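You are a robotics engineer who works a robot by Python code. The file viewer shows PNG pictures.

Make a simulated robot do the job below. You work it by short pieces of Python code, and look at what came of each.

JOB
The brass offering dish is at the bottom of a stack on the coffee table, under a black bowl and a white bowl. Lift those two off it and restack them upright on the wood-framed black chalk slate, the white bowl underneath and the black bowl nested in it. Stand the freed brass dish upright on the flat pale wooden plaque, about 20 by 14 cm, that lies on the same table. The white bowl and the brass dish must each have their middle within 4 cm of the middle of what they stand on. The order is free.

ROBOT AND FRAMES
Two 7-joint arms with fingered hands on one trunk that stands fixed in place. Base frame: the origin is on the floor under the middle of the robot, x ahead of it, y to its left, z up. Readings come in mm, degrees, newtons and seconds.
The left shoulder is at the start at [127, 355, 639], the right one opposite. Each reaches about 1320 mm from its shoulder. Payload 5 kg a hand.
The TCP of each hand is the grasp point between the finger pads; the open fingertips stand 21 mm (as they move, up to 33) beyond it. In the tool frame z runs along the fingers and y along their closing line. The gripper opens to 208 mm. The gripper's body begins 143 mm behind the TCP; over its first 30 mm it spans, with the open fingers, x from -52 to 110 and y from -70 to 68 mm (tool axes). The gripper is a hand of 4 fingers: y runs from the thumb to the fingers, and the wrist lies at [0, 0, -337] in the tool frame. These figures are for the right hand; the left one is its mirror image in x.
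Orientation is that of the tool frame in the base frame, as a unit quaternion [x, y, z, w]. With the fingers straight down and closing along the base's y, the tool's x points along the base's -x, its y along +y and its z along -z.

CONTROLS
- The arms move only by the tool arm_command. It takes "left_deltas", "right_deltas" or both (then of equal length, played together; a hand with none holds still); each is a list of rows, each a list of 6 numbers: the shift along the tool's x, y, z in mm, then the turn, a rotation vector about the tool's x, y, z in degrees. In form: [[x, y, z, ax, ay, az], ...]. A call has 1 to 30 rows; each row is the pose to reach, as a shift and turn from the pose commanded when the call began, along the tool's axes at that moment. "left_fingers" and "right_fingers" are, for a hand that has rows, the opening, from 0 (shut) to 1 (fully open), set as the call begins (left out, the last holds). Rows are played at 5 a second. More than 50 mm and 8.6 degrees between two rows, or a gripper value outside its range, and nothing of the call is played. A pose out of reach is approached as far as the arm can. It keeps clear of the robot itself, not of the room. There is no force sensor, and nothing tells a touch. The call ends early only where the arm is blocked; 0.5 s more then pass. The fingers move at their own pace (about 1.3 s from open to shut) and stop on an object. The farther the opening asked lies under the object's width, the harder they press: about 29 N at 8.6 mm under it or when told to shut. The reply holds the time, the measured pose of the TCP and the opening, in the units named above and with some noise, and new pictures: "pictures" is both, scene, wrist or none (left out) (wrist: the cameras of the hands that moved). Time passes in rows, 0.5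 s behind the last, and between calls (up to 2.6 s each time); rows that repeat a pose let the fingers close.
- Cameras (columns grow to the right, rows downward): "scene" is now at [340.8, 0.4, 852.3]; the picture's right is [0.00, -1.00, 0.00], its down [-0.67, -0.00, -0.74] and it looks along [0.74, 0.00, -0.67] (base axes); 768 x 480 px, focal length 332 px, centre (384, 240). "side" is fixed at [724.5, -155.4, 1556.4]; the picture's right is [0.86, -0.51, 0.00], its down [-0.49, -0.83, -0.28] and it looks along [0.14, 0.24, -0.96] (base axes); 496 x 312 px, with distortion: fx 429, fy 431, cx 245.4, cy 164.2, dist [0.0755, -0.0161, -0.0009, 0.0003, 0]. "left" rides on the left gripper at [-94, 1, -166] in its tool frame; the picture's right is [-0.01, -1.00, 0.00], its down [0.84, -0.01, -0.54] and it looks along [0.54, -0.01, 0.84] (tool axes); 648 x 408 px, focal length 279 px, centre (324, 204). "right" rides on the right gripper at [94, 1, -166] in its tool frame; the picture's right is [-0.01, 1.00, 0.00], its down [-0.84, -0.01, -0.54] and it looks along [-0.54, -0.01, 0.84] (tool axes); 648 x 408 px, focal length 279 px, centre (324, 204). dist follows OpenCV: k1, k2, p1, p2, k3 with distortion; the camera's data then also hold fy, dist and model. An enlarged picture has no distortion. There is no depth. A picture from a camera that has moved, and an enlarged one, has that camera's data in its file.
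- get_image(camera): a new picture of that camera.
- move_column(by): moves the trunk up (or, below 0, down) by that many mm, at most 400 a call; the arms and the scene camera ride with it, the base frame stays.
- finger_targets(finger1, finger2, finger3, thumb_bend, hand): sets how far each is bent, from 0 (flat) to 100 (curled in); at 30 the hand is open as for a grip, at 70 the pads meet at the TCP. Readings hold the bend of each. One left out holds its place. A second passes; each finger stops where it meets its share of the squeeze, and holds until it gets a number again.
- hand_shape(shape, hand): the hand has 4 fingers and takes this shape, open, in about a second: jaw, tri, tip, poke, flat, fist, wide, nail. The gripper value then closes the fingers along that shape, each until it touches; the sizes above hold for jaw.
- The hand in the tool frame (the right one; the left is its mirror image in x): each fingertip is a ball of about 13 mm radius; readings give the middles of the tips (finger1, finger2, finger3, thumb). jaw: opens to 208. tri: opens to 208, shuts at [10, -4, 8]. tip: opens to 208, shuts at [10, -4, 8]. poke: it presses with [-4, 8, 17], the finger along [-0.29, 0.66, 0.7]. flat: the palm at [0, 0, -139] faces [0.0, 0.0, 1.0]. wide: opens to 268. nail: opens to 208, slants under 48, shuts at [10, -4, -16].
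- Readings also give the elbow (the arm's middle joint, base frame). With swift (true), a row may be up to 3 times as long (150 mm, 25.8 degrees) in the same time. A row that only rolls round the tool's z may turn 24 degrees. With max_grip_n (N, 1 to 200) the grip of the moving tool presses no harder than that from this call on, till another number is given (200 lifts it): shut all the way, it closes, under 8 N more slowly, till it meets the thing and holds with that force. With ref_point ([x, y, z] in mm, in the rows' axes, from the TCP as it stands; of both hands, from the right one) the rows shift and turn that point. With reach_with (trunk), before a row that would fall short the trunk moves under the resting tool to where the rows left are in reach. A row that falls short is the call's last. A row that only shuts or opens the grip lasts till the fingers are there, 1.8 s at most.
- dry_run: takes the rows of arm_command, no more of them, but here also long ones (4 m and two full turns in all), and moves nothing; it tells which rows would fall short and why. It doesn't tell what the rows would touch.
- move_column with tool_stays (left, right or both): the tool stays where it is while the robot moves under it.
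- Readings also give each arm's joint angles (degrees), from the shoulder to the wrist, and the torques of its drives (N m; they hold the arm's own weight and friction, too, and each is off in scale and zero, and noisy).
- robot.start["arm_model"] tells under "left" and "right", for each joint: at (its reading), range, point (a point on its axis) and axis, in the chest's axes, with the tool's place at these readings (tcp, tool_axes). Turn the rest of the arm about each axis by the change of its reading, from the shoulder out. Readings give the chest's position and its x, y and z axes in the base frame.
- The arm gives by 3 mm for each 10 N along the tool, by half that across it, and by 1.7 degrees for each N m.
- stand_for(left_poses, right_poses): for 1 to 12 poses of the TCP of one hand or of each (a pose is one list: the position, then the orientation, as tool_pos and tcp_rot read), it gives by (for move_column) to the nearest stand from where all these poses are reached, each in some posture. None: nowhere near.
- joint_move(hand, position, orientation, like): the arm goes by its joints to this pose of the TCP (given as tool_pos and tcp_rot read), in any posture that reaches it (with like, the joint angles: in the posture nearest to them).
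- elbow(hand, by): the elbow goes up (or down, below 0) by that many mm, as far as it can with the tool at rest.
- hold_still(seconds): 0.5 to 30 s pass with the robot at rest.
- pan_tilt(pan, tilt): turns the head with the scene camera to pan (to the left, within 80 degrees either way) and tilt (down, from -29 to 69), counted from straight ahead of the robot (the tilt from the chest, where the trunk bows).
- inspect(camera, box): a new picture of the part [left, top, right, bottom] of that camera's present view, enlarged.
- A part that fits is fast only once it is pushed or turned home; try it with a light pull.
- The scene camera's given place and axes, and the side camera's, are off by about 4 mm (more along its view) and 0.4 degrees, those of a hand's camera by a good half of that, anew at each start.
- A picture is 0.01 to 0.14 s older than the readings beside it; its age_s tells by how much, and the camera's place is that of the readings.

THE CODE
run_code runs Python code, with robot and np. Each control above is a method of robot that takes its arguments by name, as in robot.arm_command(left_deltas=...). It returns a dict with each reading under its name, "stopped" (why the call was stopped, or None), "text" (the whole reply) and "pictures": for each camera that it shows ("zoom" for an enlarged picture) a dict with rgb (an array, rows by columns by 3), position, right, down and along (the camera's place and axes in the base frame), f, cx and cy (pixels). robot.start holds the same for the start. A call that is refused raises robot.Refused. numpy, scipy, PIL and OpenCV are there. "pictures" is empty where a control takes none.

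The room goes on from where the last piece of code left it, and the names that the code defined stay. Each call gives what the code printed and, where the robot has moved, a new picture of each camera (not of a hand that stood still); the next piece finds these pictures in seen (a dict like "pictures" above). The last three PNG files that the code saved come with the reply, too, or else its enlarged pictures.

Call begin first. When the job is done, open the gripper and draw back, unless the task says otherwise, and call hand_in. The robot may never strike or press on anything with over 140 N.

Request:
begin()

```text
The code runs in /workdir/runs/start0.
t: 0.0
left_tool_pos: [749.8, 249.2, 801.1]
left_tcp_rot: [0.026, 1.0, 0.0, -0.001]
left_opening: 207.9
left_shape: jaw
left_bend: [30.0, 30.0, 30.0, 30.0]
left_fingertips: [[-28.5, 117.6, 8.3], [29.0, 116.8, 8.0], [29.1, -116.6, 8.1], [-28.9, -116.7, 8.0]]
left_joint angles: [153.3, 29.9, -88.6, 78.5, -59.7, 115.2, -37.0]
left_joint torques: [55.02, -5.24, 12.57, -7.39, 0.08, 0.69, -0.36]
left_elbow: [489.4, 574.6, 921.5]
right_tool_pos: [762.3, -467.2, 767.0]
right_tcp_rot: [0.025, 1.0, 0.0, 0.0]
right_opening: 207.8
right_shape: jaw
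right_bend: [30.0, 30.0, 30.0, 30.0]
right_fingertips: [[29.2, 116.1, 9.1], [-29.1, 116.6, 8.9], [-28.6, -115.3, 9.4], [29.0, -116.2, 8.9]]
right_joint angles: [157.8, 46.2, -99.8, 80.6, -63.6, 115.2, 130.7]
right_joint torques: [50.02, -18.9, 17.89, -11.02, 0.53, -0.2, -0.31]
right_elbow: [411.7, -698.5, 890.3]
trunk travel left (down, up): [-25.0, 596.0]
chest position: [109.3, -0.8, 646.8]
chest axes: [[0.9033, 0.0, -0.429], [0.0, 1.0, 0.0], [0.429, 0.0, 0.9033]]
head pan, tilt: [0.3, 41.8]
at 0 s; pictures: scene, right, left, side
```

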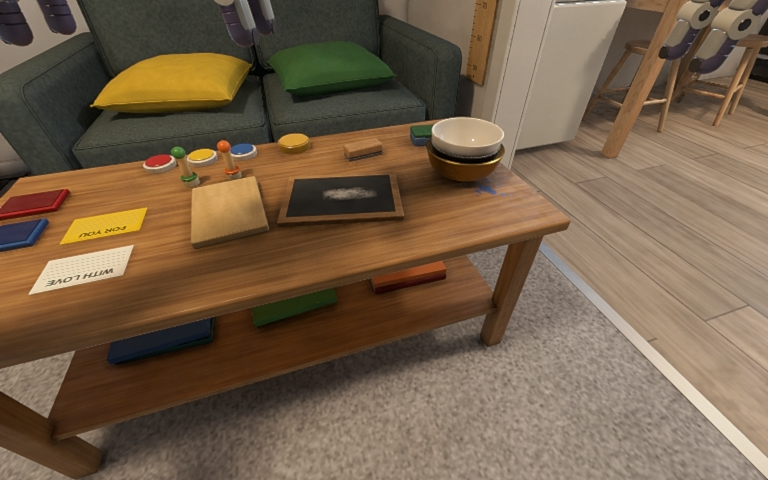

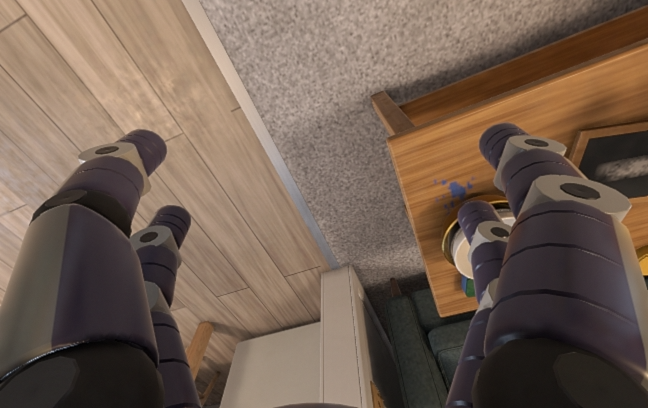

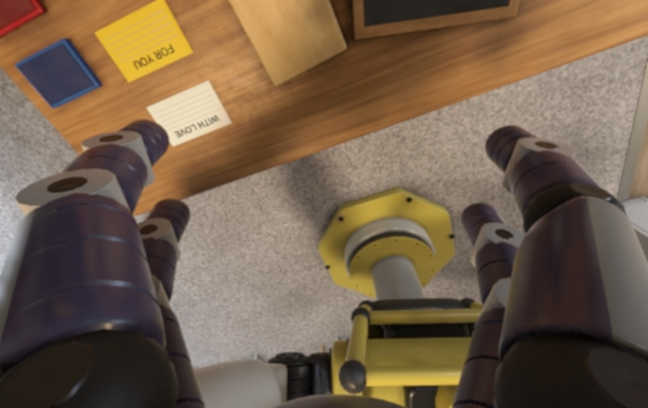

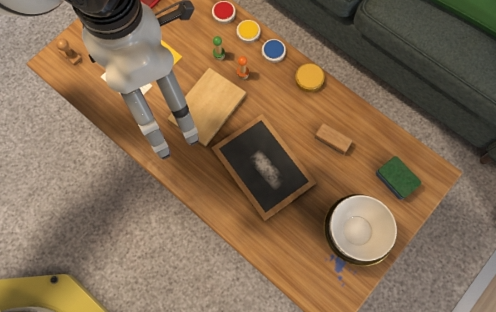

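```python
import json
print(robot.start.keys())
for k,v in robot.start['pictures'].items():
    print(k,{a:(b if a!='rgb' else b.shape) for a,b in v.items()})
print(robot.start['arm_model'])
r=robot.inspect(camera='scene',box=[410,100,530,200])
Z1=r['pictures']['zoom']
print({a:(b if a!='rgb' else b.shape) for a,b in Z1.items()})
r=robot.inspect(camera='side',box=[300,170,430,290])
Z2=r['pictures']['zoom']
print({a:(b if a!='rgb' else b.shape) for a,b in Z2.items()})
```

```text
dict_keys(['stopped', 'text', 't', 'left_tool_pos', 'left_tcp_rot', 'left_opening', 'left_shape', 'left_bend', 'left_fingertips', 'left_joint angles', 'left_joint torques', 'left_elbow', 'right_tool_pos', 'right_tcp_rot', 'right_opening', 'right_shape', 'right_bend', 'right_fingertips', 'right_joint angles', 'right_joint torques', 'right_elbow', 'trunk travel left (down, up)', 'chest position', 'chest axes', 'head pan, tilt', 'pictures', 'arm_model'])
scene {'position': array([3.408e+02, 4.000e-01, 8.523e+02]), 'right': array([ 0.0045, -1.    ,  0.    ]), 'down': array([-0.6671, -0.003 , -0.745 ]), 'along': array([ 0.745 ,  0.0034, -0.6671]), 'f': 332.1, 'cx': 384.0, 'cy': 240.0, 'age_s': 0.04, 'rgb': (480, 768, 3)}
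right {'position': array([ 667.6, -461.7,  935.9]), 'right': array([6.550e-02, 9.979e-01, 5.000e-04]), 'down': array([ 0.8407, -0.0555,  0.5385]), 'along': array([ 0.5374, -0.0349, -0.8426]), 'f': 279.1, 'cx': 324.0, 'cy': 204.0, 'age_s': 0.024, 'rgb': (408, 648, 3)}
left {'position': array([842.9, 246.7, 968.2]), 'right': array([-0.0359, -0.9994, -0.    ]), 'down': array([-0.8428,  0.0301,  0.5374]), 'along': array([-0.5371,  0.0193, -0.8433]), 'f': 279.1, 'cx': 324.0, 'cy': 204.0, 'age_s': 0.025, 'rgb': (408, 648, 3)}
side {'position': array([ 724.5, -155.4, 1556.4]), 'right': array([ 0.8612, -0.5082,  0.    ]), 'down': array([-0.488 , -0.827 , -0.2794]), 'along': array([ 0.142 ,  0.2406, -0.9602]), 'f': 429.0, 'cx': 245.4, 'cy': 164.2, 'fy': 431.0, 'dist': array([ 0.0755, -0.0161, -0.0009,  0.0003,  0.    ]), 'model': 'radial', 'age_s': 0.026, 'rgb': (312, 496, 3)}
{'left': {'at': [153.27, 29.94, -88.56, 78.54, -59.72, 115.16, -36.96], 'range': [[-66.0, 170.0], [-23.0, 147.0], [-147.0, 147.0], [2.0, 144.0], [-164.0, 164.0], [-115.0, 115.0], [-172.0, 172.0]], 'point': [[20.0, 268.6, 0.0], [20.0, 355.3, 0.0], [79.6, 431.6, 118.3], [226.2, 577.4, 411.4], [280.3, 489.2, 526.8], [368.4, 249.3, 719.2], [392.0, 249.3, 669.5]], 'axis': [[0.0, -1.0, 0.0], [-0.8931, 0.0, 0.4498], [-0.3898, -0.4991, -0.7739], [0.8985, -0.0218, -0.4385], [-0.2754, 0.7498, -0.6016], [0.7483, 0.5601, 0.3555], [-0.4291, 0.0001, 0.9032]], 'slides': [False, False, False, False, False, False, False], 'tcp': [513.1, 249.3, 414.7], 'tool_axes': [[-0.9021, 0.0505, -0.4286], [0.0457, 0.9987, 0.0216], [0.4291, -0.0001, -0.9032]]}, 'right': {'at': [157.82, 46.18, -99.84, 80.58, -63.57, 115.16, 130.71], 'range': [[-66.0, 170.0], [-23.0, 147.0], [-147.0, 147.0], [2.0, 144.0], [-164.0, 164.0], [-115.0, 115.0],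 [-172.0, 172.0]], 'point': [[20.0, -268.6, 0.0], [20.0, -355.3, 0.0], [60.0, -465.6, 98.0], [169.1, -697.7, 348.8], [245.9, -644.8, 472.7], [394.2, -467.3, 693.6], [417.8, -467.3, 643.9]], 'axis': [[0.0, -1.0, 0.0], [0.926, 0.0, -0.3776], [0.2614, -0.7216, 0.6411], [-0.8658, 0.1183, 0.4862], [0.4637, 0.5548, 0.6908], [-0.5537, 0.7901, -0.2629], [0.4289, -0.0001, -0.9034]], 'slides': [False, False, False, False, False, False, False], 'tcp': [538.8, -467.3, 389.0], 'tool_axes': [[-0.9022, 0.0507, -0.4283], [0.0458, 0.9987, 0.0216], [0.4289, -0.0001, -0.9034]]}}
{'position': array([3.408e+02, 4.000e-01, 8.523e+02]), 'right': array([ 0.0045, -1.    ,  0.    ]), 'down': array([-0.6671, -0.003 , -0.745 ]), 'along': array([ 0.745 ,  0.0034, -0.6671]), 'f': 1593.8, 'cx': -28.8, 'cy': 672.0, 'age_s': 0.04, 'rgb': (480, 768, 3)}
{'position': array([ 724.5, -155.4, 1556.4]), 'right': array([ 0.8612, -0.5082,  0.    ]), 'down': array([-0.488 , -0.827 , -0.2794]), 'along': array([ 0.142 ,  0.2406, -0.9602]), 'f': 1127.4, 'cx': -62.7, 'cy': -15.4, 'age_s': 0.026, 'rgb': (312, 496, 3)}
at 0 s; pictures: 002_zoom.png, 003_zoom.png
```

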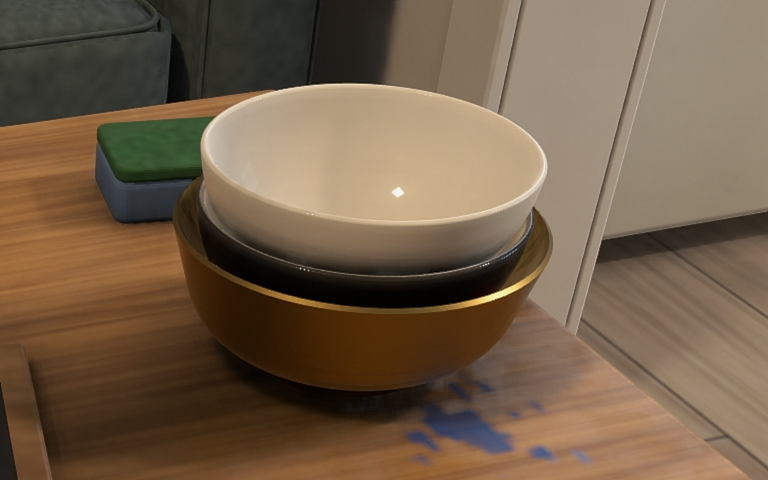

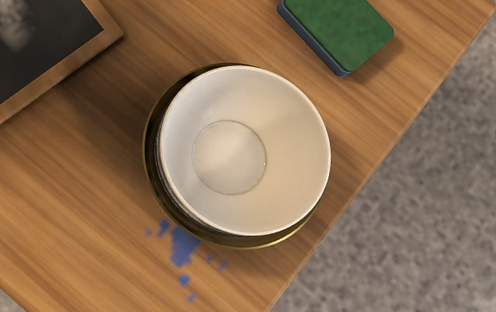

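```python
import cv2
from PIL import Image
from scipy.spatial.transform import Rotation as Rot
from scipy.optimize import least_squares
np.set_printoptions(precision=1,suppress=True)
def ray(c,u,v):
    if 'dist' in c and c.get('dist') is not None:
        K=np.array([[c['f'],0,c['cx']],[0,c.get('fy',c['f']),c['cy']],[0,0,1]])
        p=cv2.undistortPoints(np.array([[[u,v]]],float),K,np.array(c['dist'],float))[0,0]
        x,y=p
    else:
        x=(u-c['cx'])/c['f']; y=(v-c['cy'])/c['f']
    d=np.array(c['along'])+x*np.array(c['right'])+y*np.array(c['down'])
    return np.array(c['position'],float),d/np.linalg.norm(d)
def onz(c,u,v,z):
    o,d=ray(c,u,v); return o+d*(z-o[2])/d[2]
def proj(c,P):
    P=np.atleast_2d(P)-np.array(c['position'])
    x=P@np.array(c['right']);y=P@np.array(c['down']);z=P@np.array(c['along'])
    x=x/z;y=y/z
    if 'dist' in c and c.get('dist') is not None:
        k1,k2,p1,p2,k3=c['dist'];r2=x*x+y*y
        f=1+k1*r2+k2*r2**2+k3*r2**3
        x,y=x*f+2*p1*x*y+p2*(r2+2*x*x), y*f+p1*(r2+2*y*y)+2*p2*x*y
    return np.stack([c['cx']+c['f']*x,c['cy']+c.get('fy',c['f'])*y],-1)
def tri(*obs):
    A=np.zeros((3,3));b=np.zeros(3);R=[]
    for c,u,v in obs:
        o,d=ray(c,u,v);M=np.eye(3)-np.outer(d,d);A+=M;b+=M@o;R.append((o,M))
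    P=np.linalg.solve(A,b)
    return P,[round(float(np.linalg.norm(M@(P-o))),1) for o,M in R]
def save(c,name,s=1):
    im=Image.fromarray(c['rgb'] if isinstance(c,dict) else c)
    if s!=1: im=im.resize((int(im.width*s),int(im.height*s)),Image.LANCZOS)
    im.save(name)
S0=robot.start['pictures']
Z3=robot.inspect(camera='scene',box=[170,140,420,260])['pictures']['zoom']
Z4=robot.inspect(camera='side',box=[150,50,340,230])['pictures']['zoom']
save(Z3,'a.png');save(Z4,'b.png',2)
print(tri((S0['scene'],571,223),(S0['right'],387,139)))
print(tri((S0['scene'],404,217),(S0['side'],265,220),(S0['left'],517,15)))
```

```text
(array([ 846.4, -359.9,  446.9]), [1.4, 1.4])
(array([849. , -37.2, 462.6]), [4.6, 6.0, 5.7])
at 0 s; pictures: a.png, b.png
```

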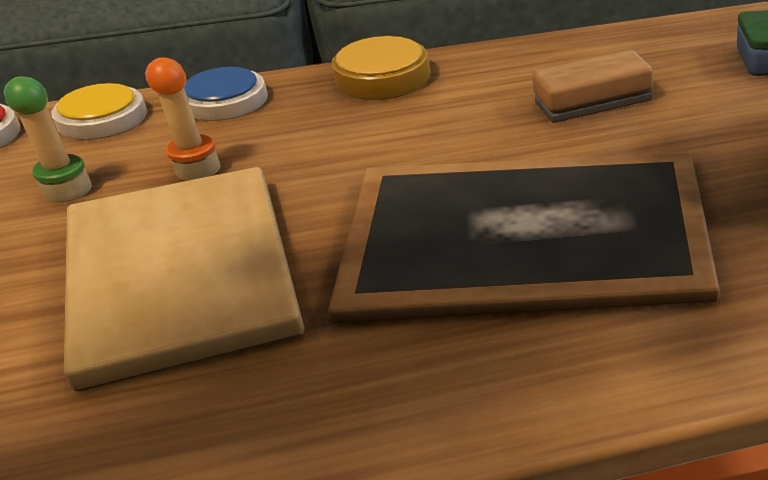

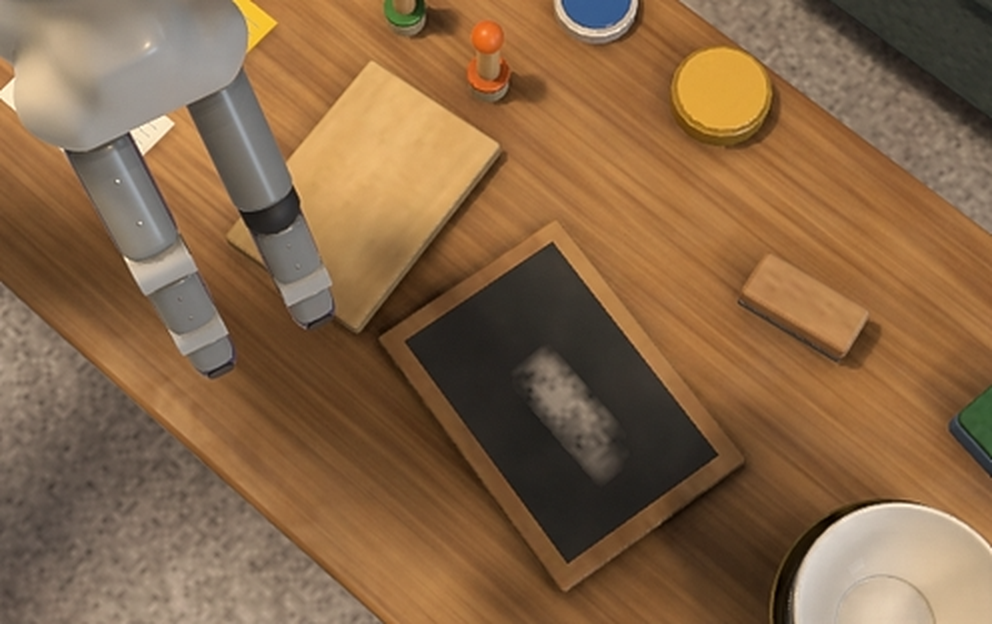

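```python
sl=[((383,176),(551,241)),((673,162),(719,455)),((693,275),(568,564)),((355,293),(405,342))]
pl=[((68,205),(372,61)),((261,168),(501,147)),((303,320),(357,329)),((67,375),(227,238))]
for nm,L in(('slate',sl),('plaque',pl)):
    Ps=[]
    for a,b in L:
        P,e=tri((Z3,*a),(Z4,b[0]/2,b[1]/2));print(nm,P,e);Ps.append(P)
    Ps=np.array(Ps);print(Ps.mean(0),[np.linalg.norm(Ps[i]-Ps[i-1]) for i in range(4)])
def fitcircle(obs,x0):
    def res(p):
        out=[]
        for c,pts in obs:
            for u,v in pts:
                P=onz(c,u,v,p[2]); 
                a=np.linspace(0,2*np.pi,1440)
                C=np.stack([p[0]+p[3]*np.cos(a),p[1]+p[3]*np.sin(a),np.full_like(a,p[2])],-1)
                q=proj(c,C); d=np.linalg.norm(q-[u,v],axis=1).min()
                out.append(np.sign(np.linalg.norm(P[:2]-p[:2])-p[3])*d*np.linalg.norm(P-c['position'])/c['f'])
        return out
    s=least_squares(res,x0,diff_step=1e-3);return s.x,np.std(s.fun)
w=fitcircle([(Z1,[(201,147),(350,83),(548,168),(400,225),(270,95),(480,107),(250,200),(500,210)]),(Z2,[(160,148),(245,66),(331,155),(247,236)])],[1000,-200,550,80]);print('white',w)
b=fitcircle([(Z1,[(173,218),(553,245),(380,312),(250,290),(500,298)]),(Z2,[(142,155),(235,249),(220,63),(165,216)])],[1000,-200,520,90]);print('brass',b)
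```

```text
slate [987.9 205.8 456.1] [1.5, 1.5]
slate [1007.    -7.1  457. ] [1.1, 1.1]
slate [865.6 -19.5 458.2] [0.5, 0.5]
slate [847.3 192.8 457. ] [0.1, 0.1]
[926.9  93.  457.1] [np.float64(141.20472627889728), np.float64(213.72962089679615), np.float64(141.9246022059134), np.float64(213.13168598852374)]
plaque [942.8 414.8 459.5] [0.3, 0.3]
plaque [994.6 295.7 458.3] [0.5, 0.5]
plaque [820.7 219.7 457. ] [1.0, 1.0]
plaque [768.8 338.9 458.4] [0.6, 0.6]
[881.7 317.3 458.3] [np.float64(189.85297779130417), np.float64(129.91875456618737), np.float64(189.82717681384995), np.float64(130.04209621332583)]
white (array([1032.2, -175.5,  549.2,   76. ]), np.float64(1.1803900058983257))
brass (array([1031.9, -175.5,  515.2,   86.5]), np.float64(1.2222956321970457))
at 0 s; pictures: none, as the robot has not moved
```

```python
Z5=robot.inspect(camera='scene',box=[402,110,530,190])['pictures']['zoom']
def circ(p,n=360):
    a=np.linspace(0,2*np.pi,n);return np.stack([p[0]+p[3]*np.cos(a),p[1]+p[3]*np.sin(a),np.full_like(a,p[2])],-1)
def overlay(c,circles,name,s=2,pts=[]):
    im=cv2.resize(c['rgb'],None,fx=s,fy=s,interpolation=cv2.INTER_CUBIC).copy()
    for p,col in circles:
        for q in proj(c,circ(p,90)): cv2.circle(im,(int(q[0]*s),int(q[1]*s)),1,col,-1)
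    for P in pts:
        q=proj(c,P)[0]; cv2.drawMarker(im,(int(q[0]*s),int(q[1]*s)),(255,0,255),cv2.MARKER_CROSS,12,1)
    save(im,name)
k=fitcircle([(Z1,[(198,203),(534,220),(380,277),(270,256),(480,264)]),(Z2,[(155,152),(240,239)])],[1032,-175,530,75]);print(k)
overlay(Z5,[(w[0],(255,0,0)),(b[0],(0,255,0)),(k[0],(0,255,255))],'a.png')
g=(255*(Z5['rgb']/255.)**0.55).astype(np.uint8);save(g,'b.png',2)
```

```text
(array([1031.2, -175.5,  527.2,   76. ]), np.float64(0.3219830303308306))
at 0 s; pictures: a.png, b.png
```

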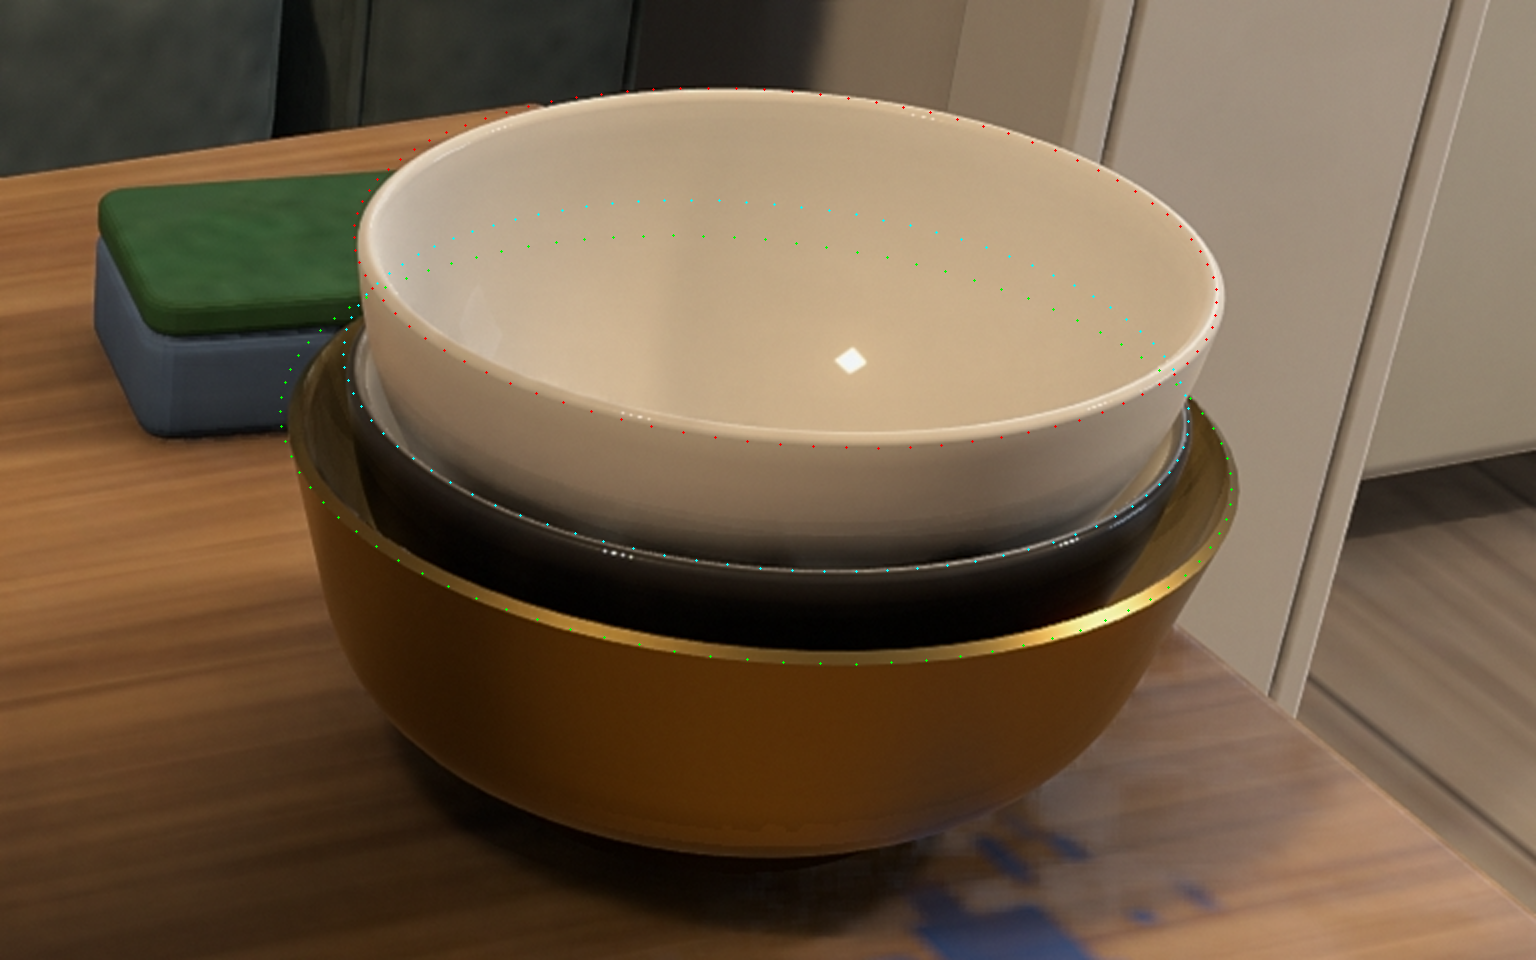

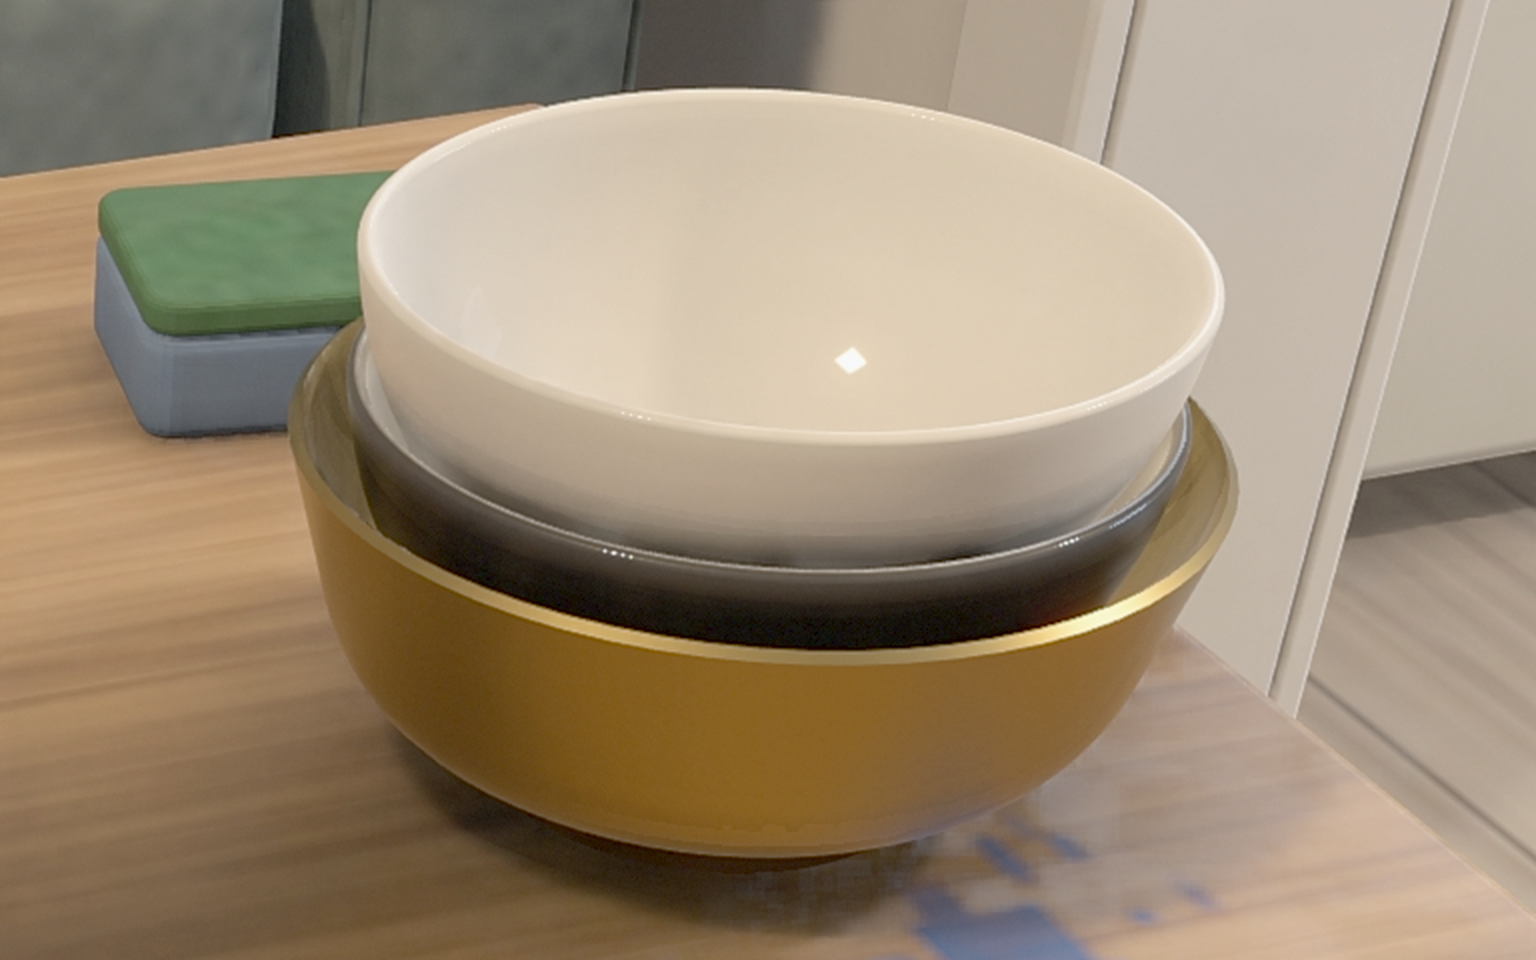

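```python
def Rdown(yaw=0,tilt=0,tdir=0):
    # fingers down; yaw about base z; then tilt so that fingers point toward heading tdir
    R0=Rot.from_quat([0,1,0,0])
    ax=np.array([np.sin(np.radians(tdir)),-np.cos(np.radians(tdir)),0])
    return Rot.from_rotvec(ax*np.radians(tilt))*Rot.from_euler('z',yaw,degrees=True)*R0
ST={k:v for k,v in robot.start.items()}
def upd(r):
    for k,v in r.items():
        if k not in('pictures','text'): ST[k]=v
    return r
def pose(h): return np.array(ST[h+'_tool_pos'],float),Rot.from_quat(ST[h+'_tcp_rot'])
CMD={h:pose(h) for h in('left','right')}
def delta(h,p,R):
    p0,R0=CMD[h]
    return list(R0.inv().apply(np.array(p,float)-p0))+list(np.degrees((R0.inv()*R).as_rotvec()))
def P7(p,R): return [float(x) for x in p]+[float(x) for x in R.as_quat()]
for nm,p,R in [('stack',[1032,-175,550],Rdown()),('stackhi',[1032,-175,650],Rdown()),('slate',[927,93,540],Rdown()),('slatehi',[927,93,650],Rdown()),('plaque',[882,317,530],Rdown()),('plaque15',[882,317,530],Rdown(40,15,40))]:
    print(nm,robot.stand_for(right_poses=[P7(p,R)])['text'])
    print('   ',robot.dry_run(right_deltas=[delta('right',p,R)])['text'])
print('left stack',robot.stand_for(left_poses=[P7([1032,-175,520],Rdown())])['text'])
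print('left plaque',robot.stand_for(left_poses=[P7([882,317,530],Rdown())])['text'])
```

```text
stack by: None
    every row is in reach
right fingertips at the last pose, as now bent (base frame): [[1003.0, -59.0, 541.0], [1061.0, -59.0, 541.0], [1061.0, -291.0, 541.0], [1003.0, -292.0, 542.0]]
stackhi by: None
    right hand would fall short: row 1 (row 1: the arm is stretched; short by 7.0 mm and 0.0 degrees; no clear posture reaches the last pose from here; it does with the tool turned by [0.0, -15.0, 0.0] degrees about the base axes; with reach_with the robot looks for a place from which the rows are in reach)
right fingertips at the last pose, as now bent (base frame): [[1003.0, -59.0, 641.0], [1061.0, -59.0, 641.0], [1061.0, -291.0, 641.0], [1003.0, -292.0, 642.0]]
slate by: None
    every row is in reach
right fingertips at the last pose, as now bent (base frame): [[898.0, 209.0, 531.0], [956.0, 209.0, 531.0], [956.0, -23.0, 531.0], [898.0, -24.0, 532.0]]
slatehi by: None
    right hand would fall short: row 1 (row 1: the arm would meet the robot's body; short by 25.0 mm and 0.0 degrees; no clear posture reaches the last pose from here; it does with the tool turned by [11.0, -11.0, 0.0] degrees about the base axes; with reach_with the robot looks for a place from which the rows are in reach)
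right fingertips at the last pose, as now bent (base frame): [[898.0, 209.0, 641.0], [956.0, 209.0, 641.0], [956.0, -23.0, 641.0], [898.0, -24.0, 642.0]]
plaque by: None
    right hand would fall short: row 1 (row 1: the arm would meet the robot's body; short by 170.0 mm and 1.0 degrees; no clear posture reaches the last pose from here; with reach_with the robot looks for a place from which the rows are in reach)
right fingertips at the last pose, as now bent (base frame): [[854.0, 433.0, 521.0], [912.0, 433.0, 521.0], [911.0, 201.0, 521.0], [853.0, 200.0, 522.0]]
plaque15 by: None
    right hand would fall short: row 1 (row 1: the arm would meet the other arm; short by 187.0 mm and 10.0 degrees; no clear posture reaches the last pose from here; with reach_with the robot looks for a place from which the rows are in reach)
right fingertips at the last pose, as now bent (base frame): [[788.0, 389.0, 514.0], [831.0, 425.0, 529.0], [980.0, 247.0, 529.0], [938.0, 210.0, 515.0]]
left stack by: None
left plaque by: 0.0
at 0 s; pictures: scene, side
```

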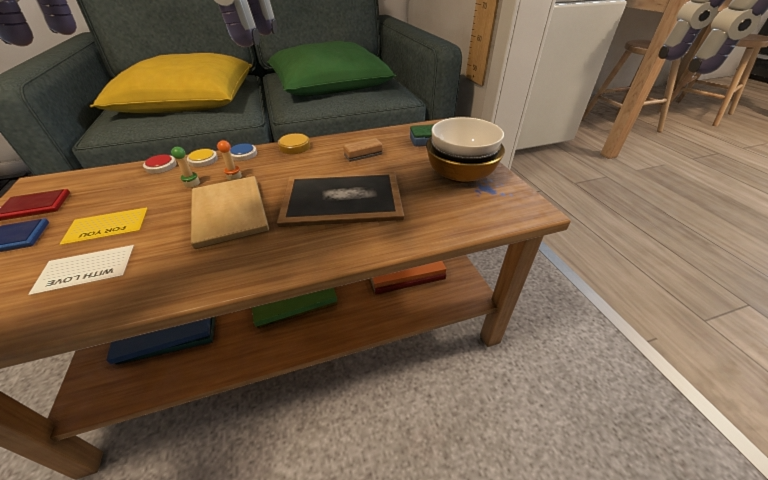

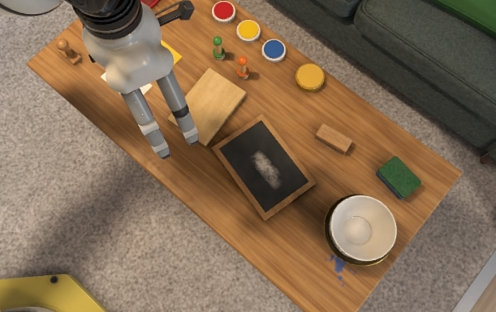

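```python
r=upd(robot.pan_tilt(pan=55,tilt=25));save(r['pictures']['scene'],'a.png')
r=upd(robot.pan_tilt(pan=-55,tilt=25));save(r['pictures']['scene'],'b.png')
r=upd(robot.pan_tilt(pan=0,tilt=25))
c=S0['scene']
for uv in [(571,223),(0,368),(300,283),(20,178),(440,120),(485,187),(420,135),(362,152)]: print(uv,onz(c,*uv,446))
print(r['text'])
```

```text
(571, 223) [ 845.8 -361.   446. ]
(0, 368) [546.3 493.7 446. ]
(300, 283) [690.7 136.6 446. ]
(20, 178) [1006.1  846.8  446. ]
(440, 120) [1348.4 -167.2  446. ]
(485, 187) [ 972.9 -222.1  446. ]
(420, 135) [1241.2  -97.6  446. ]
(362, 152) [1137.9   61.3  446. ]
t: 5.6
left_tool_pos: [749.8, 249.1, 801.0]
left_tcp_rot: [0.026, 1.0, 0.0, -0.001]
left_opening: 207.9
left_shape: jaw
left_bend: [30.0, 30.0, 30.0, 30.0]
left_fingertips: [[-28.5, 117.6, 8.3], [29.0, 116.8, 8.0], [29.1, -116.6, 8.1], [-28.9, -116.7, 8.0]]
left_joint angles: [153.3, 29.9, -88.6, 78.5, -59.7, 115.2, -37.0]
left_joint torques: [55.58, -5.32, 13.64, -8.31, -0.06, 0.75, -0.47]
left_elbow: [489.4, 574.6, 921.5]
right_tool_pos: [762.4, -467.3, 766.9]
right_tcp_rot: [0.025, 1.0, 0.0, 0.0]
right_opening: 207.8
right_shape: jaw
right_bend: [30.0, 30.0, 30.0, 30.0]
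right_fingertips: [[29.2, 116.1, 9.1], [-29.1, 116.6, 8.9], [-28.6, -115.3, 9.4], [29.0, -116.2, 8.9]]
right_joint angles: [157.8, 46.2, -99.8, 80.6, -63.6, 115.2, 130.7]
right_joint torques: [51.81, -19.5, 16.97, -12.26, 0.95, -0.08, -0.61]
right_elbow: [411.7, -698.5, 890.3]
trunk travel left (down, up): [-25.0, 596.0]
chest position: [109.4, -0.8, 646.8]
chest axes: [[0.9033, 0.0, -0.4291], [0.0, 1.0, 0.0], [0.4291, 0.0, 0.9033]]
head pan, tilt: [0.0, 25.1]
at 6 s; pictures: scene, side, a.png, b.png
```

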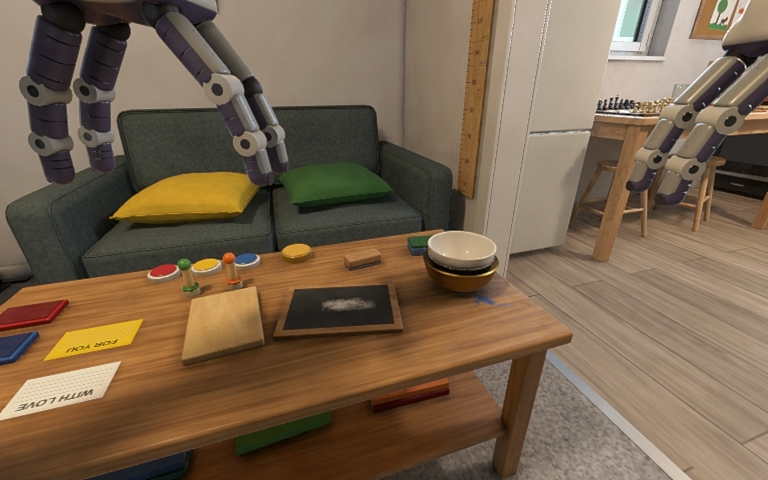

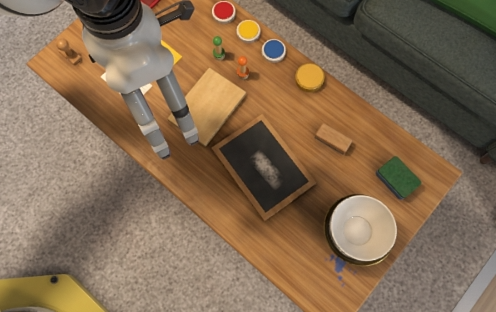

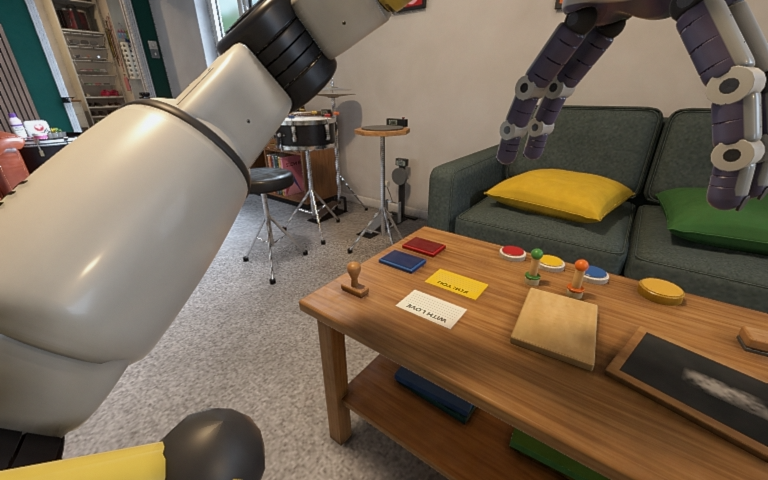

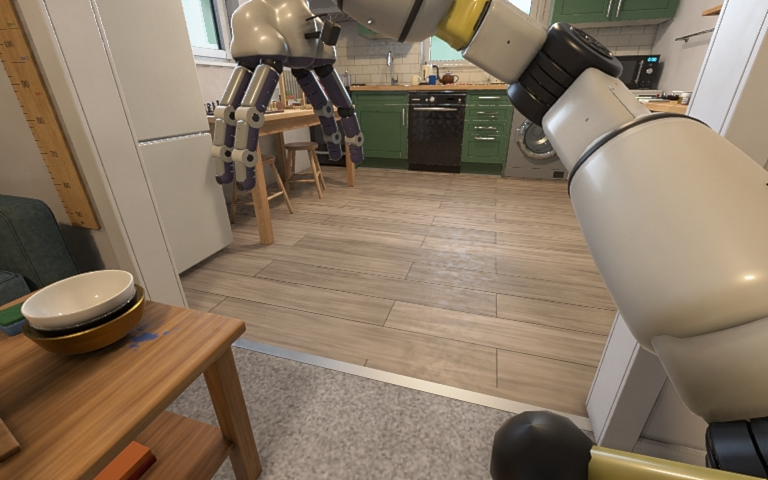

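```python
def show(h):
    p,R=pose(h)
    print(h,'pos',p,'z',np.round(R.apply([0,0,1]),3).tolist(),'y',np.round(R.apply([0,1,0]),3).tolist(),'open',ST[h+'_opening'],'J',ST[h+'_joint angles'],'elb',ST[h+'_elbow'],'stop',ST.get('stopped'))
def rows_to(h,p,R,step=25,astep=5,ease=True):
    p0,R0=pose(h)
    d=R0.inv().apply(np.array(p,float)-p0); rv=np.degrees((R0.inv()*R).as_rotvec())
    n=int(np.ceil(max(np.linalg.norm(d)/step,np.linalg.norm(rv)/astep,1)))
    if ease and n>2:
        n=int(np.ceil(n*1.3)); s=np.arange(1,n+1)/n; s=0.5*s+0.5*(0.5-0.5*np.cos(np.pi*s))
    else: s=np.arange(1,n+1)/n
    return [[float(x) for x in np.r_[d*t,rv*t]] for t in s]
def go(h,p,R=None,step=25,astep=5,quiet=False,**kw):
    if R is None: R=pose(h)[1]
    for i in range(6):
        rows=rows_to(h,p,R,step,astep)
        r=upd(robot.arm_command(**{h+'_deltas':rows[:30]},**kw))
        if r['stopped'] or len(rows)<=30: break
    if not quiet: show(h)
    if r['stopped']: print(r['text'][:600])
    return r
def dry(h,*poses):
    CMD[h]=pose(h)
    t=robot.dry_run(**{h+'_deltas':[[float(x) for x in delta(h,p,R)] for p,R in poses]})['text']
    return t.split('\n')[0]
print(dry('left',([680,580,780],Rdown(3))))
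go('left',[680,580,780],Rdown(3),step=40)
for nm,p,R in [('stackhi',[1032,-175,630],Rdown()),('slatehi',[927,93,600],Rdown()),('slatehi',[927,93,600],Rdown(30)),('plaque',[882,317,530],Rdown()),('plaque15',[882,317,530],Rdown(40,15,40)),('plaque30',[882,317,530],Rdown(40,30,40)),('plaque45',[882,317,530],Rdown(40,45,40))]:
    print(nm,dry('right',(p,R)))
for p in ([900,-130,520],[900,-130,600],[850,-130,520],[850,-130,600],[800,-60,520],[800,-60,600],[1032,-175,520]):
    print('left',p,dry('left',(p,Rdown())))
```

```text
left hand would fall short: row 1 (row 1: joint 1, 6 at its end (1 is at the shoulder); short by 51.0 mm and 1.0 degrees; another posture of the arm reaches the last pose; with reach_with the robot looks for a place from which the rows are in reach)
left pos [690.6 529.8 782.6] z [0.002, -0.01, -1.0] y [-0.038, 0.999, -0.01] open 208.0 J [169.8, 53.6, -110.3, 87.3, -58.9, 115.1, -52.6] elb [331.3, 744.9, 896.9] stop None
stackhi every row is in reach
slatehi right hand would fall short: row 1 (row 1: the arm would meet the robot's body; short by 7.0 mm and 0.0 degrees; no clear posture reaches the last pose from here; it does with the tool turned by [11.0, -11.0, 0.0] degrees about the base axes; with reach_with the robot looks for a place from which the rows are in reach)
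slatehi right hand would fall short: row 1 (row 1: the arm would meet the robot's body; short by 7.0 mm and 0.0 degrees; no clear posture reaches the last pose from here; it does with the tool turned by [14.0, -4.0, 0.0] degrees about the base axes; with reach_with the robot looks for a place from which the rows are in reach)
plaque right hand would fall short: row 1 (row 1: the arm would meet the robot's body; short by 170.0 mm and 1.0 degrees; no clear posture reaches the last pose from here; it does with the tool turned by [21.0, -21.0, 0.0] degrees about the base axes; with reach_with the robot looks for a place from which the rows are in reach)
plaque15 right hand would fall short: row 1 (row 1: the arm would meet the robot's body; short by 81.0 mm and 5.0 degrees; no clear posture reaches the last pose from here; it does with the tool turned by [15.0, -2.0, 3.0] degrees about the base axes; with reach_with the robot looks for a place from which the rows are in reach)
plaque30 every row is in reach
plaque45 every row is in reach
left [900, -130, 520] every row is in reach
left [900, -130, 600] left hand would fall short: row 1 (row 1: the arm would meet the robot's body; short by 15.0 mm and 0.0 degrees; no clear posture reaches the last pose from here; it does with the tool turned by [-15.0, 0.0, 0.0] degrees about the base axes; with reach_with the robot looks for a place from which the rows are in reach)
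left [850, -130, 520] every row is in reach
left [850, -130, 600] every row is in reach
left [800, -60, 520] every row is in reach
left [800, -60, 600] every row is in reach
left [1032, -175, 520] left hand would fall short: row 1 (row 1: the arm would meet the robot's body; short by 154.0 mm and 0.0 degrees; no clear posture reaches the last pose from here; it does with the tool turned by [-21.0, -21.0, 0.0] degrees about the base axes; with reach_with the robot looks for a place from which the rows are in reach)
at 8 s; pictures: scene, left, side
```

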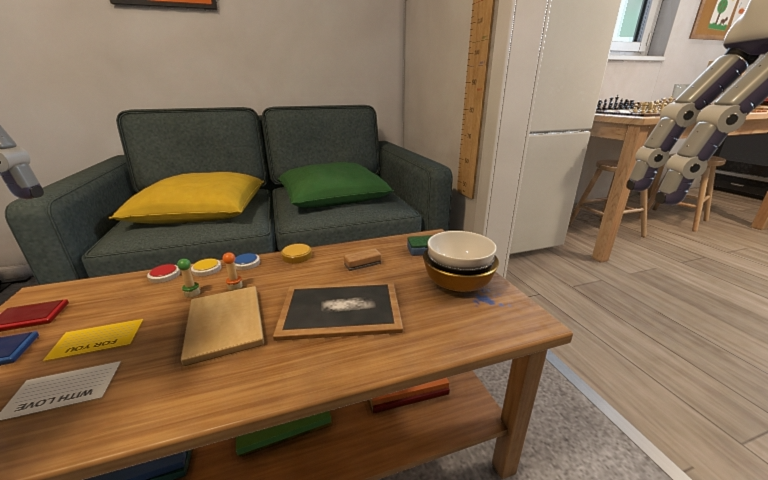

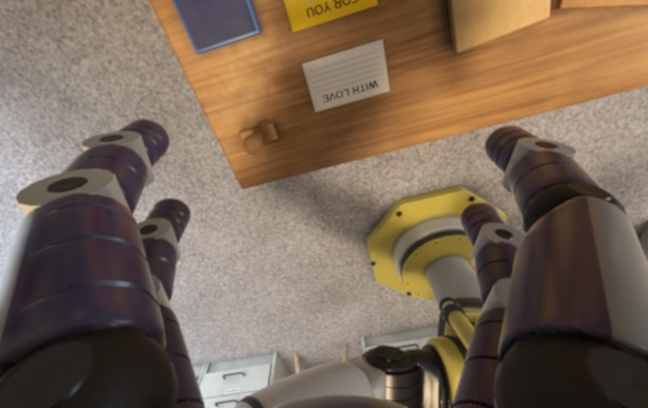

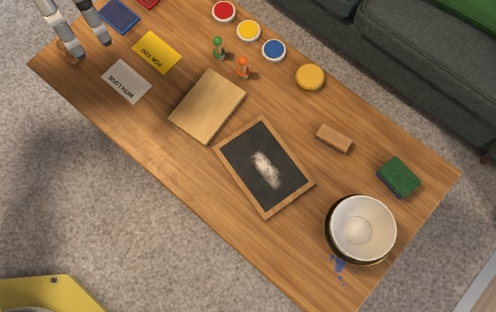

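```python
print(dry('right',([850,-300,720],Rdown()),([960,-175,670],Rdown())))
go('right',[850,-300,720],Rdown(),step=35)
r=go('right',[960,-175,670],Rdown(),step=30,pictures='both')
W1=r['pictures']['right']
overlay(W1,[(w[0],(255,0,0)),(b[0],(0,255,0)),(k[0],(0,255,255))],'a.png')
print(r['text'])
```

```text
every row is in reach
right pos [ 849.4 -301.3  720.2] z [-0.008, -0.008, -1.0] y [0.002, 1.0, -0.008] open 207.8 J [151.0, 29.8, -99.4, 71.3, -63.4, 108.3, 133.2] elb [506.8, -576.6, 898.4] stop None
right pos [ 961.3 -173.6  671.2] z [0.0, 0.006, -1.0] y [0.0, 1.0, 0.006] open 207.8 J [143.5, 10.6, -100.5, 46.3, -66.2, 105.2, 126.3] elb [577.2, -413.7, 868.6] stop None
t: 12.2
left_tool_pos: [690.3, 530.0, 782.4]
left_tcp_rot: [-0.019, 1.0, -0.001, 0.003]
left_opening: 208.0
left_shape: jaw
left_bend: [30.0, 30.0, 30.0, 30.0]
left_fingertips: [[-28.5, 117.6, 8.3], [29.0, 116.8, 8.0], [29.1, -116.6, 8.1], [-28.9, -116.7, 8.0]]
left_joint angles: [169.8, 53.6, -110.2, 87.5, -59.1, 115.2, -52.5]
left_joint torques: [42.6, -27.22, 13.53, -8.5, 0.07, 0.79, -0.43]
left_elbow: [328.9, 742.7, 899.6]
right_tool_pos: [961.3, -173.6, 671.2]
right_tcp_rot: [0.0, 1.0, 0.003, 0.0]
right_opening: 207.8
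right_shape: jaw
right_bend: [30.0, 30.0, 30.0, 30.0]
right_fingertips: [[29.2, 116.1, 9.1], [-29.1, 116.6, 8.9], [-28.6, -115.3, 9.4], [29.0, -116.2, 8.9]]
right_joint angles: [143.5, 10.6, -100.5, 46.3, -66.2, 105.2, 126.3]
right_joint torques: [69.16, -1.03, 14.59, -11.45, 0.84, -0.15, -0.57]
right_elbow: [577.2, -413.7, 868.6]
right joints allow a turn about the tool's z of: [50.0, -300.0]
trunk travel left (down, up): [-25.0, 596.0]
chest position: [108.9, -0.7, 647.5]
chest axes: [[0.9027, -0.0001, -0.4302], [0.0001, 1.0, 0.0], [0.4302, -0.0001, 0.9027]]
head pan, tilt: [0.0, 25.1]
at 12 s; pictures: scene, right, side, a.png
```

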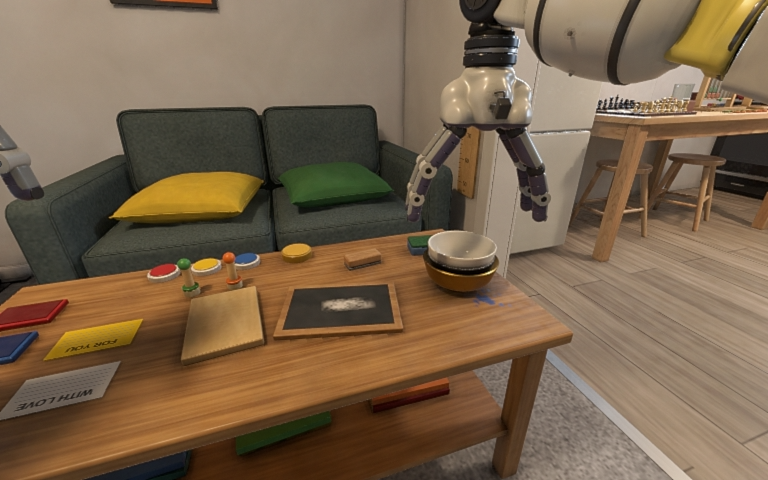

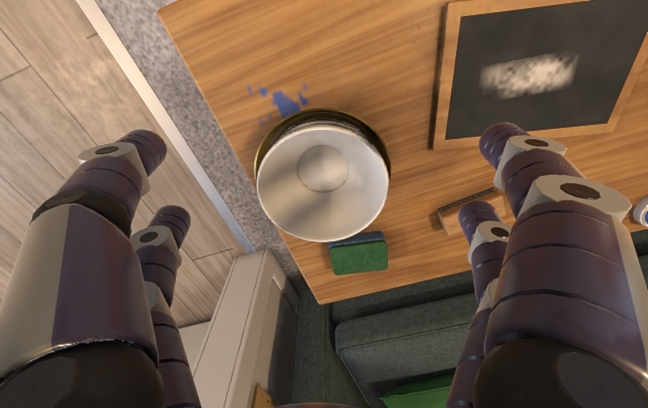

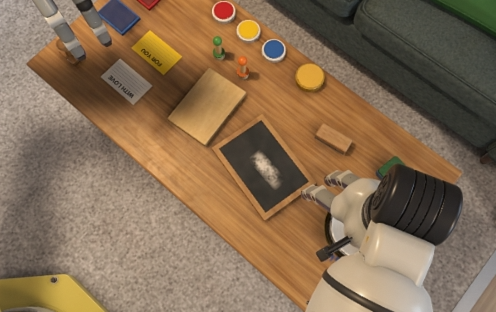

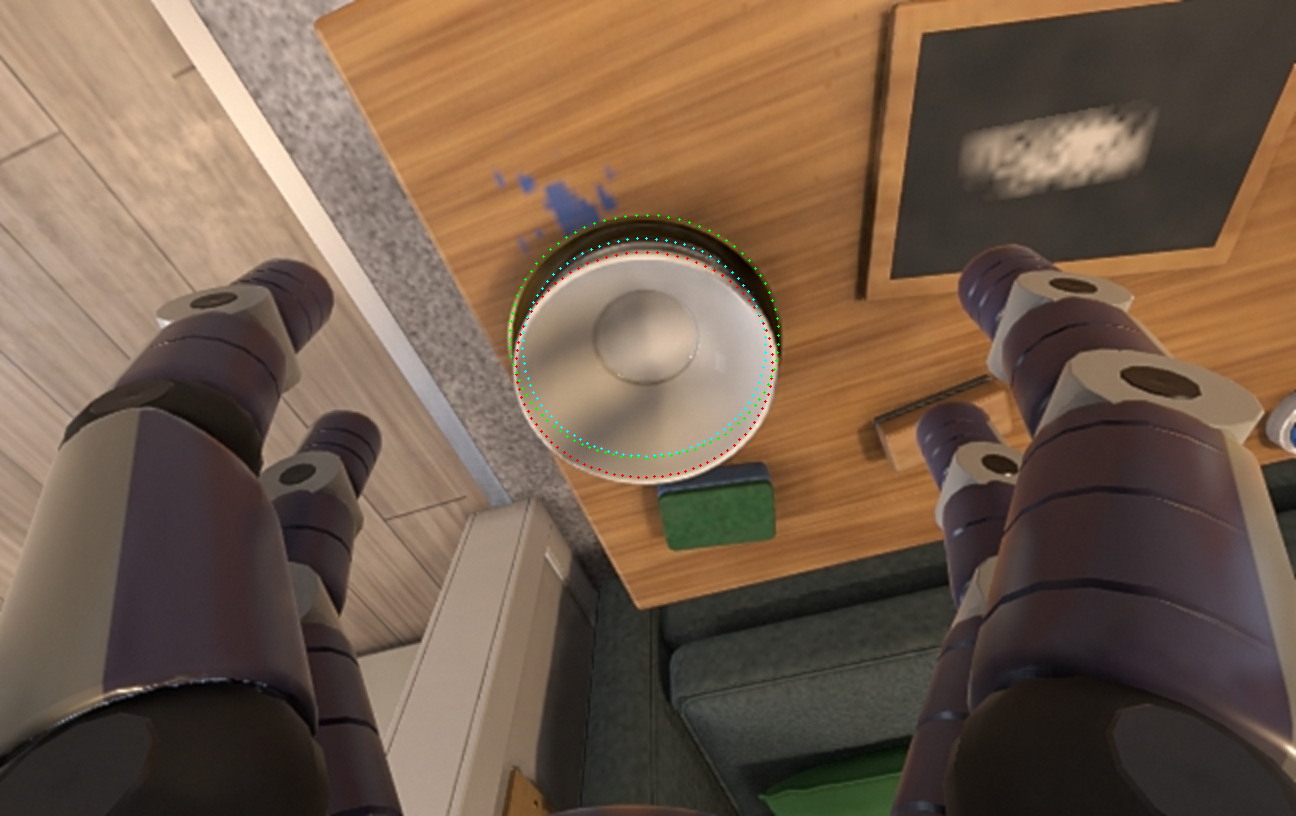

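```python
def grip(h,f,n=4,**kw):
    r=upd(robot.arm_command(**{h+'_deltas':[[0]*6]*n,h+'_fingers':f},**kw))
    print(h,'open',ST[h+'_opening'],'tips',ST[h+'_fingertips'],'bend',ST[h+'_bend'],r['stopped'])
    return r
def tips(h):
    p,R=pose(h); return p+R.apply(np.array(ST[h+'_fingertips']))
def balls(c,h,name,s=2,circles=[]):
    im=cv2.resize(c['rgb'],None,fx=s,fy=s,interpolation=cv2.INTER_CUBIC).copy()
    for P in tips(h):
        q=proj(c,P)[0];rr=13*c['f']/((P-c['position'])@c['along'])
        cv2.circle(im,(int(q[0]*s),int(q[1]*s)),int(rr*s),(255,255,0),1)
    for p,col in circles:
        for q in proj(c,circ(p,90)): cv2.circle(im,(int(q[0]*s),int(q[1]*s)),1,col,-1)
    save(im,name)
for f in (0.9,0.8,0.74,0.68): r=grip('right',f,pictures='both')
balls(r['pictures']['right'],'right','b.png')
Z=robot.inspect(camera='scene',box=[380,110,580,310])['pictures']['zoom']
balls(Z,'right','a.png')
W2=robot.inspect(camera='right',box=[230,95,420,255])['pictures']['zoom'];save(W2,'c.png',2)
```

```text
right open 183.9 tips [[29.5, 106.4, 7.3], [-28.3, 106.0, 7.0], [-28.9, -106.6, 9.0], [29.4, -105.5, 8.7]] bend [34.0, 34.0, 34.0, 35.0] None
right open 165.5 tips [[29.6, 95.4, 8.8], [-29.4, 94.7, 9.1], [-28.8, -95.2, 9.6], [28.6, -94.5, 8.4]] bend [38.0, 38.0, 38.0, 38.0] None
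right open 150.3 tips [[28.4, 89.0, 8.8], [-28.5, 89.1, 8.3], [-29.4, -88.9, 8.5], [28.9, -90.1, 7.6]] bend [41.0, 41.0, 41.0, 42.0] None
right open 139.5 tips [[29.4, 83.4, 9.0], [-29.2, 82.8, 9.0], [-29.3, -82.9, 8.7], [28.8, -83.8, 8.1]] bend [43.0, 43.0, 43.0, 44.0] None
at 19 s; pictures: scene, right, side, b.png, a.png, c.png
```

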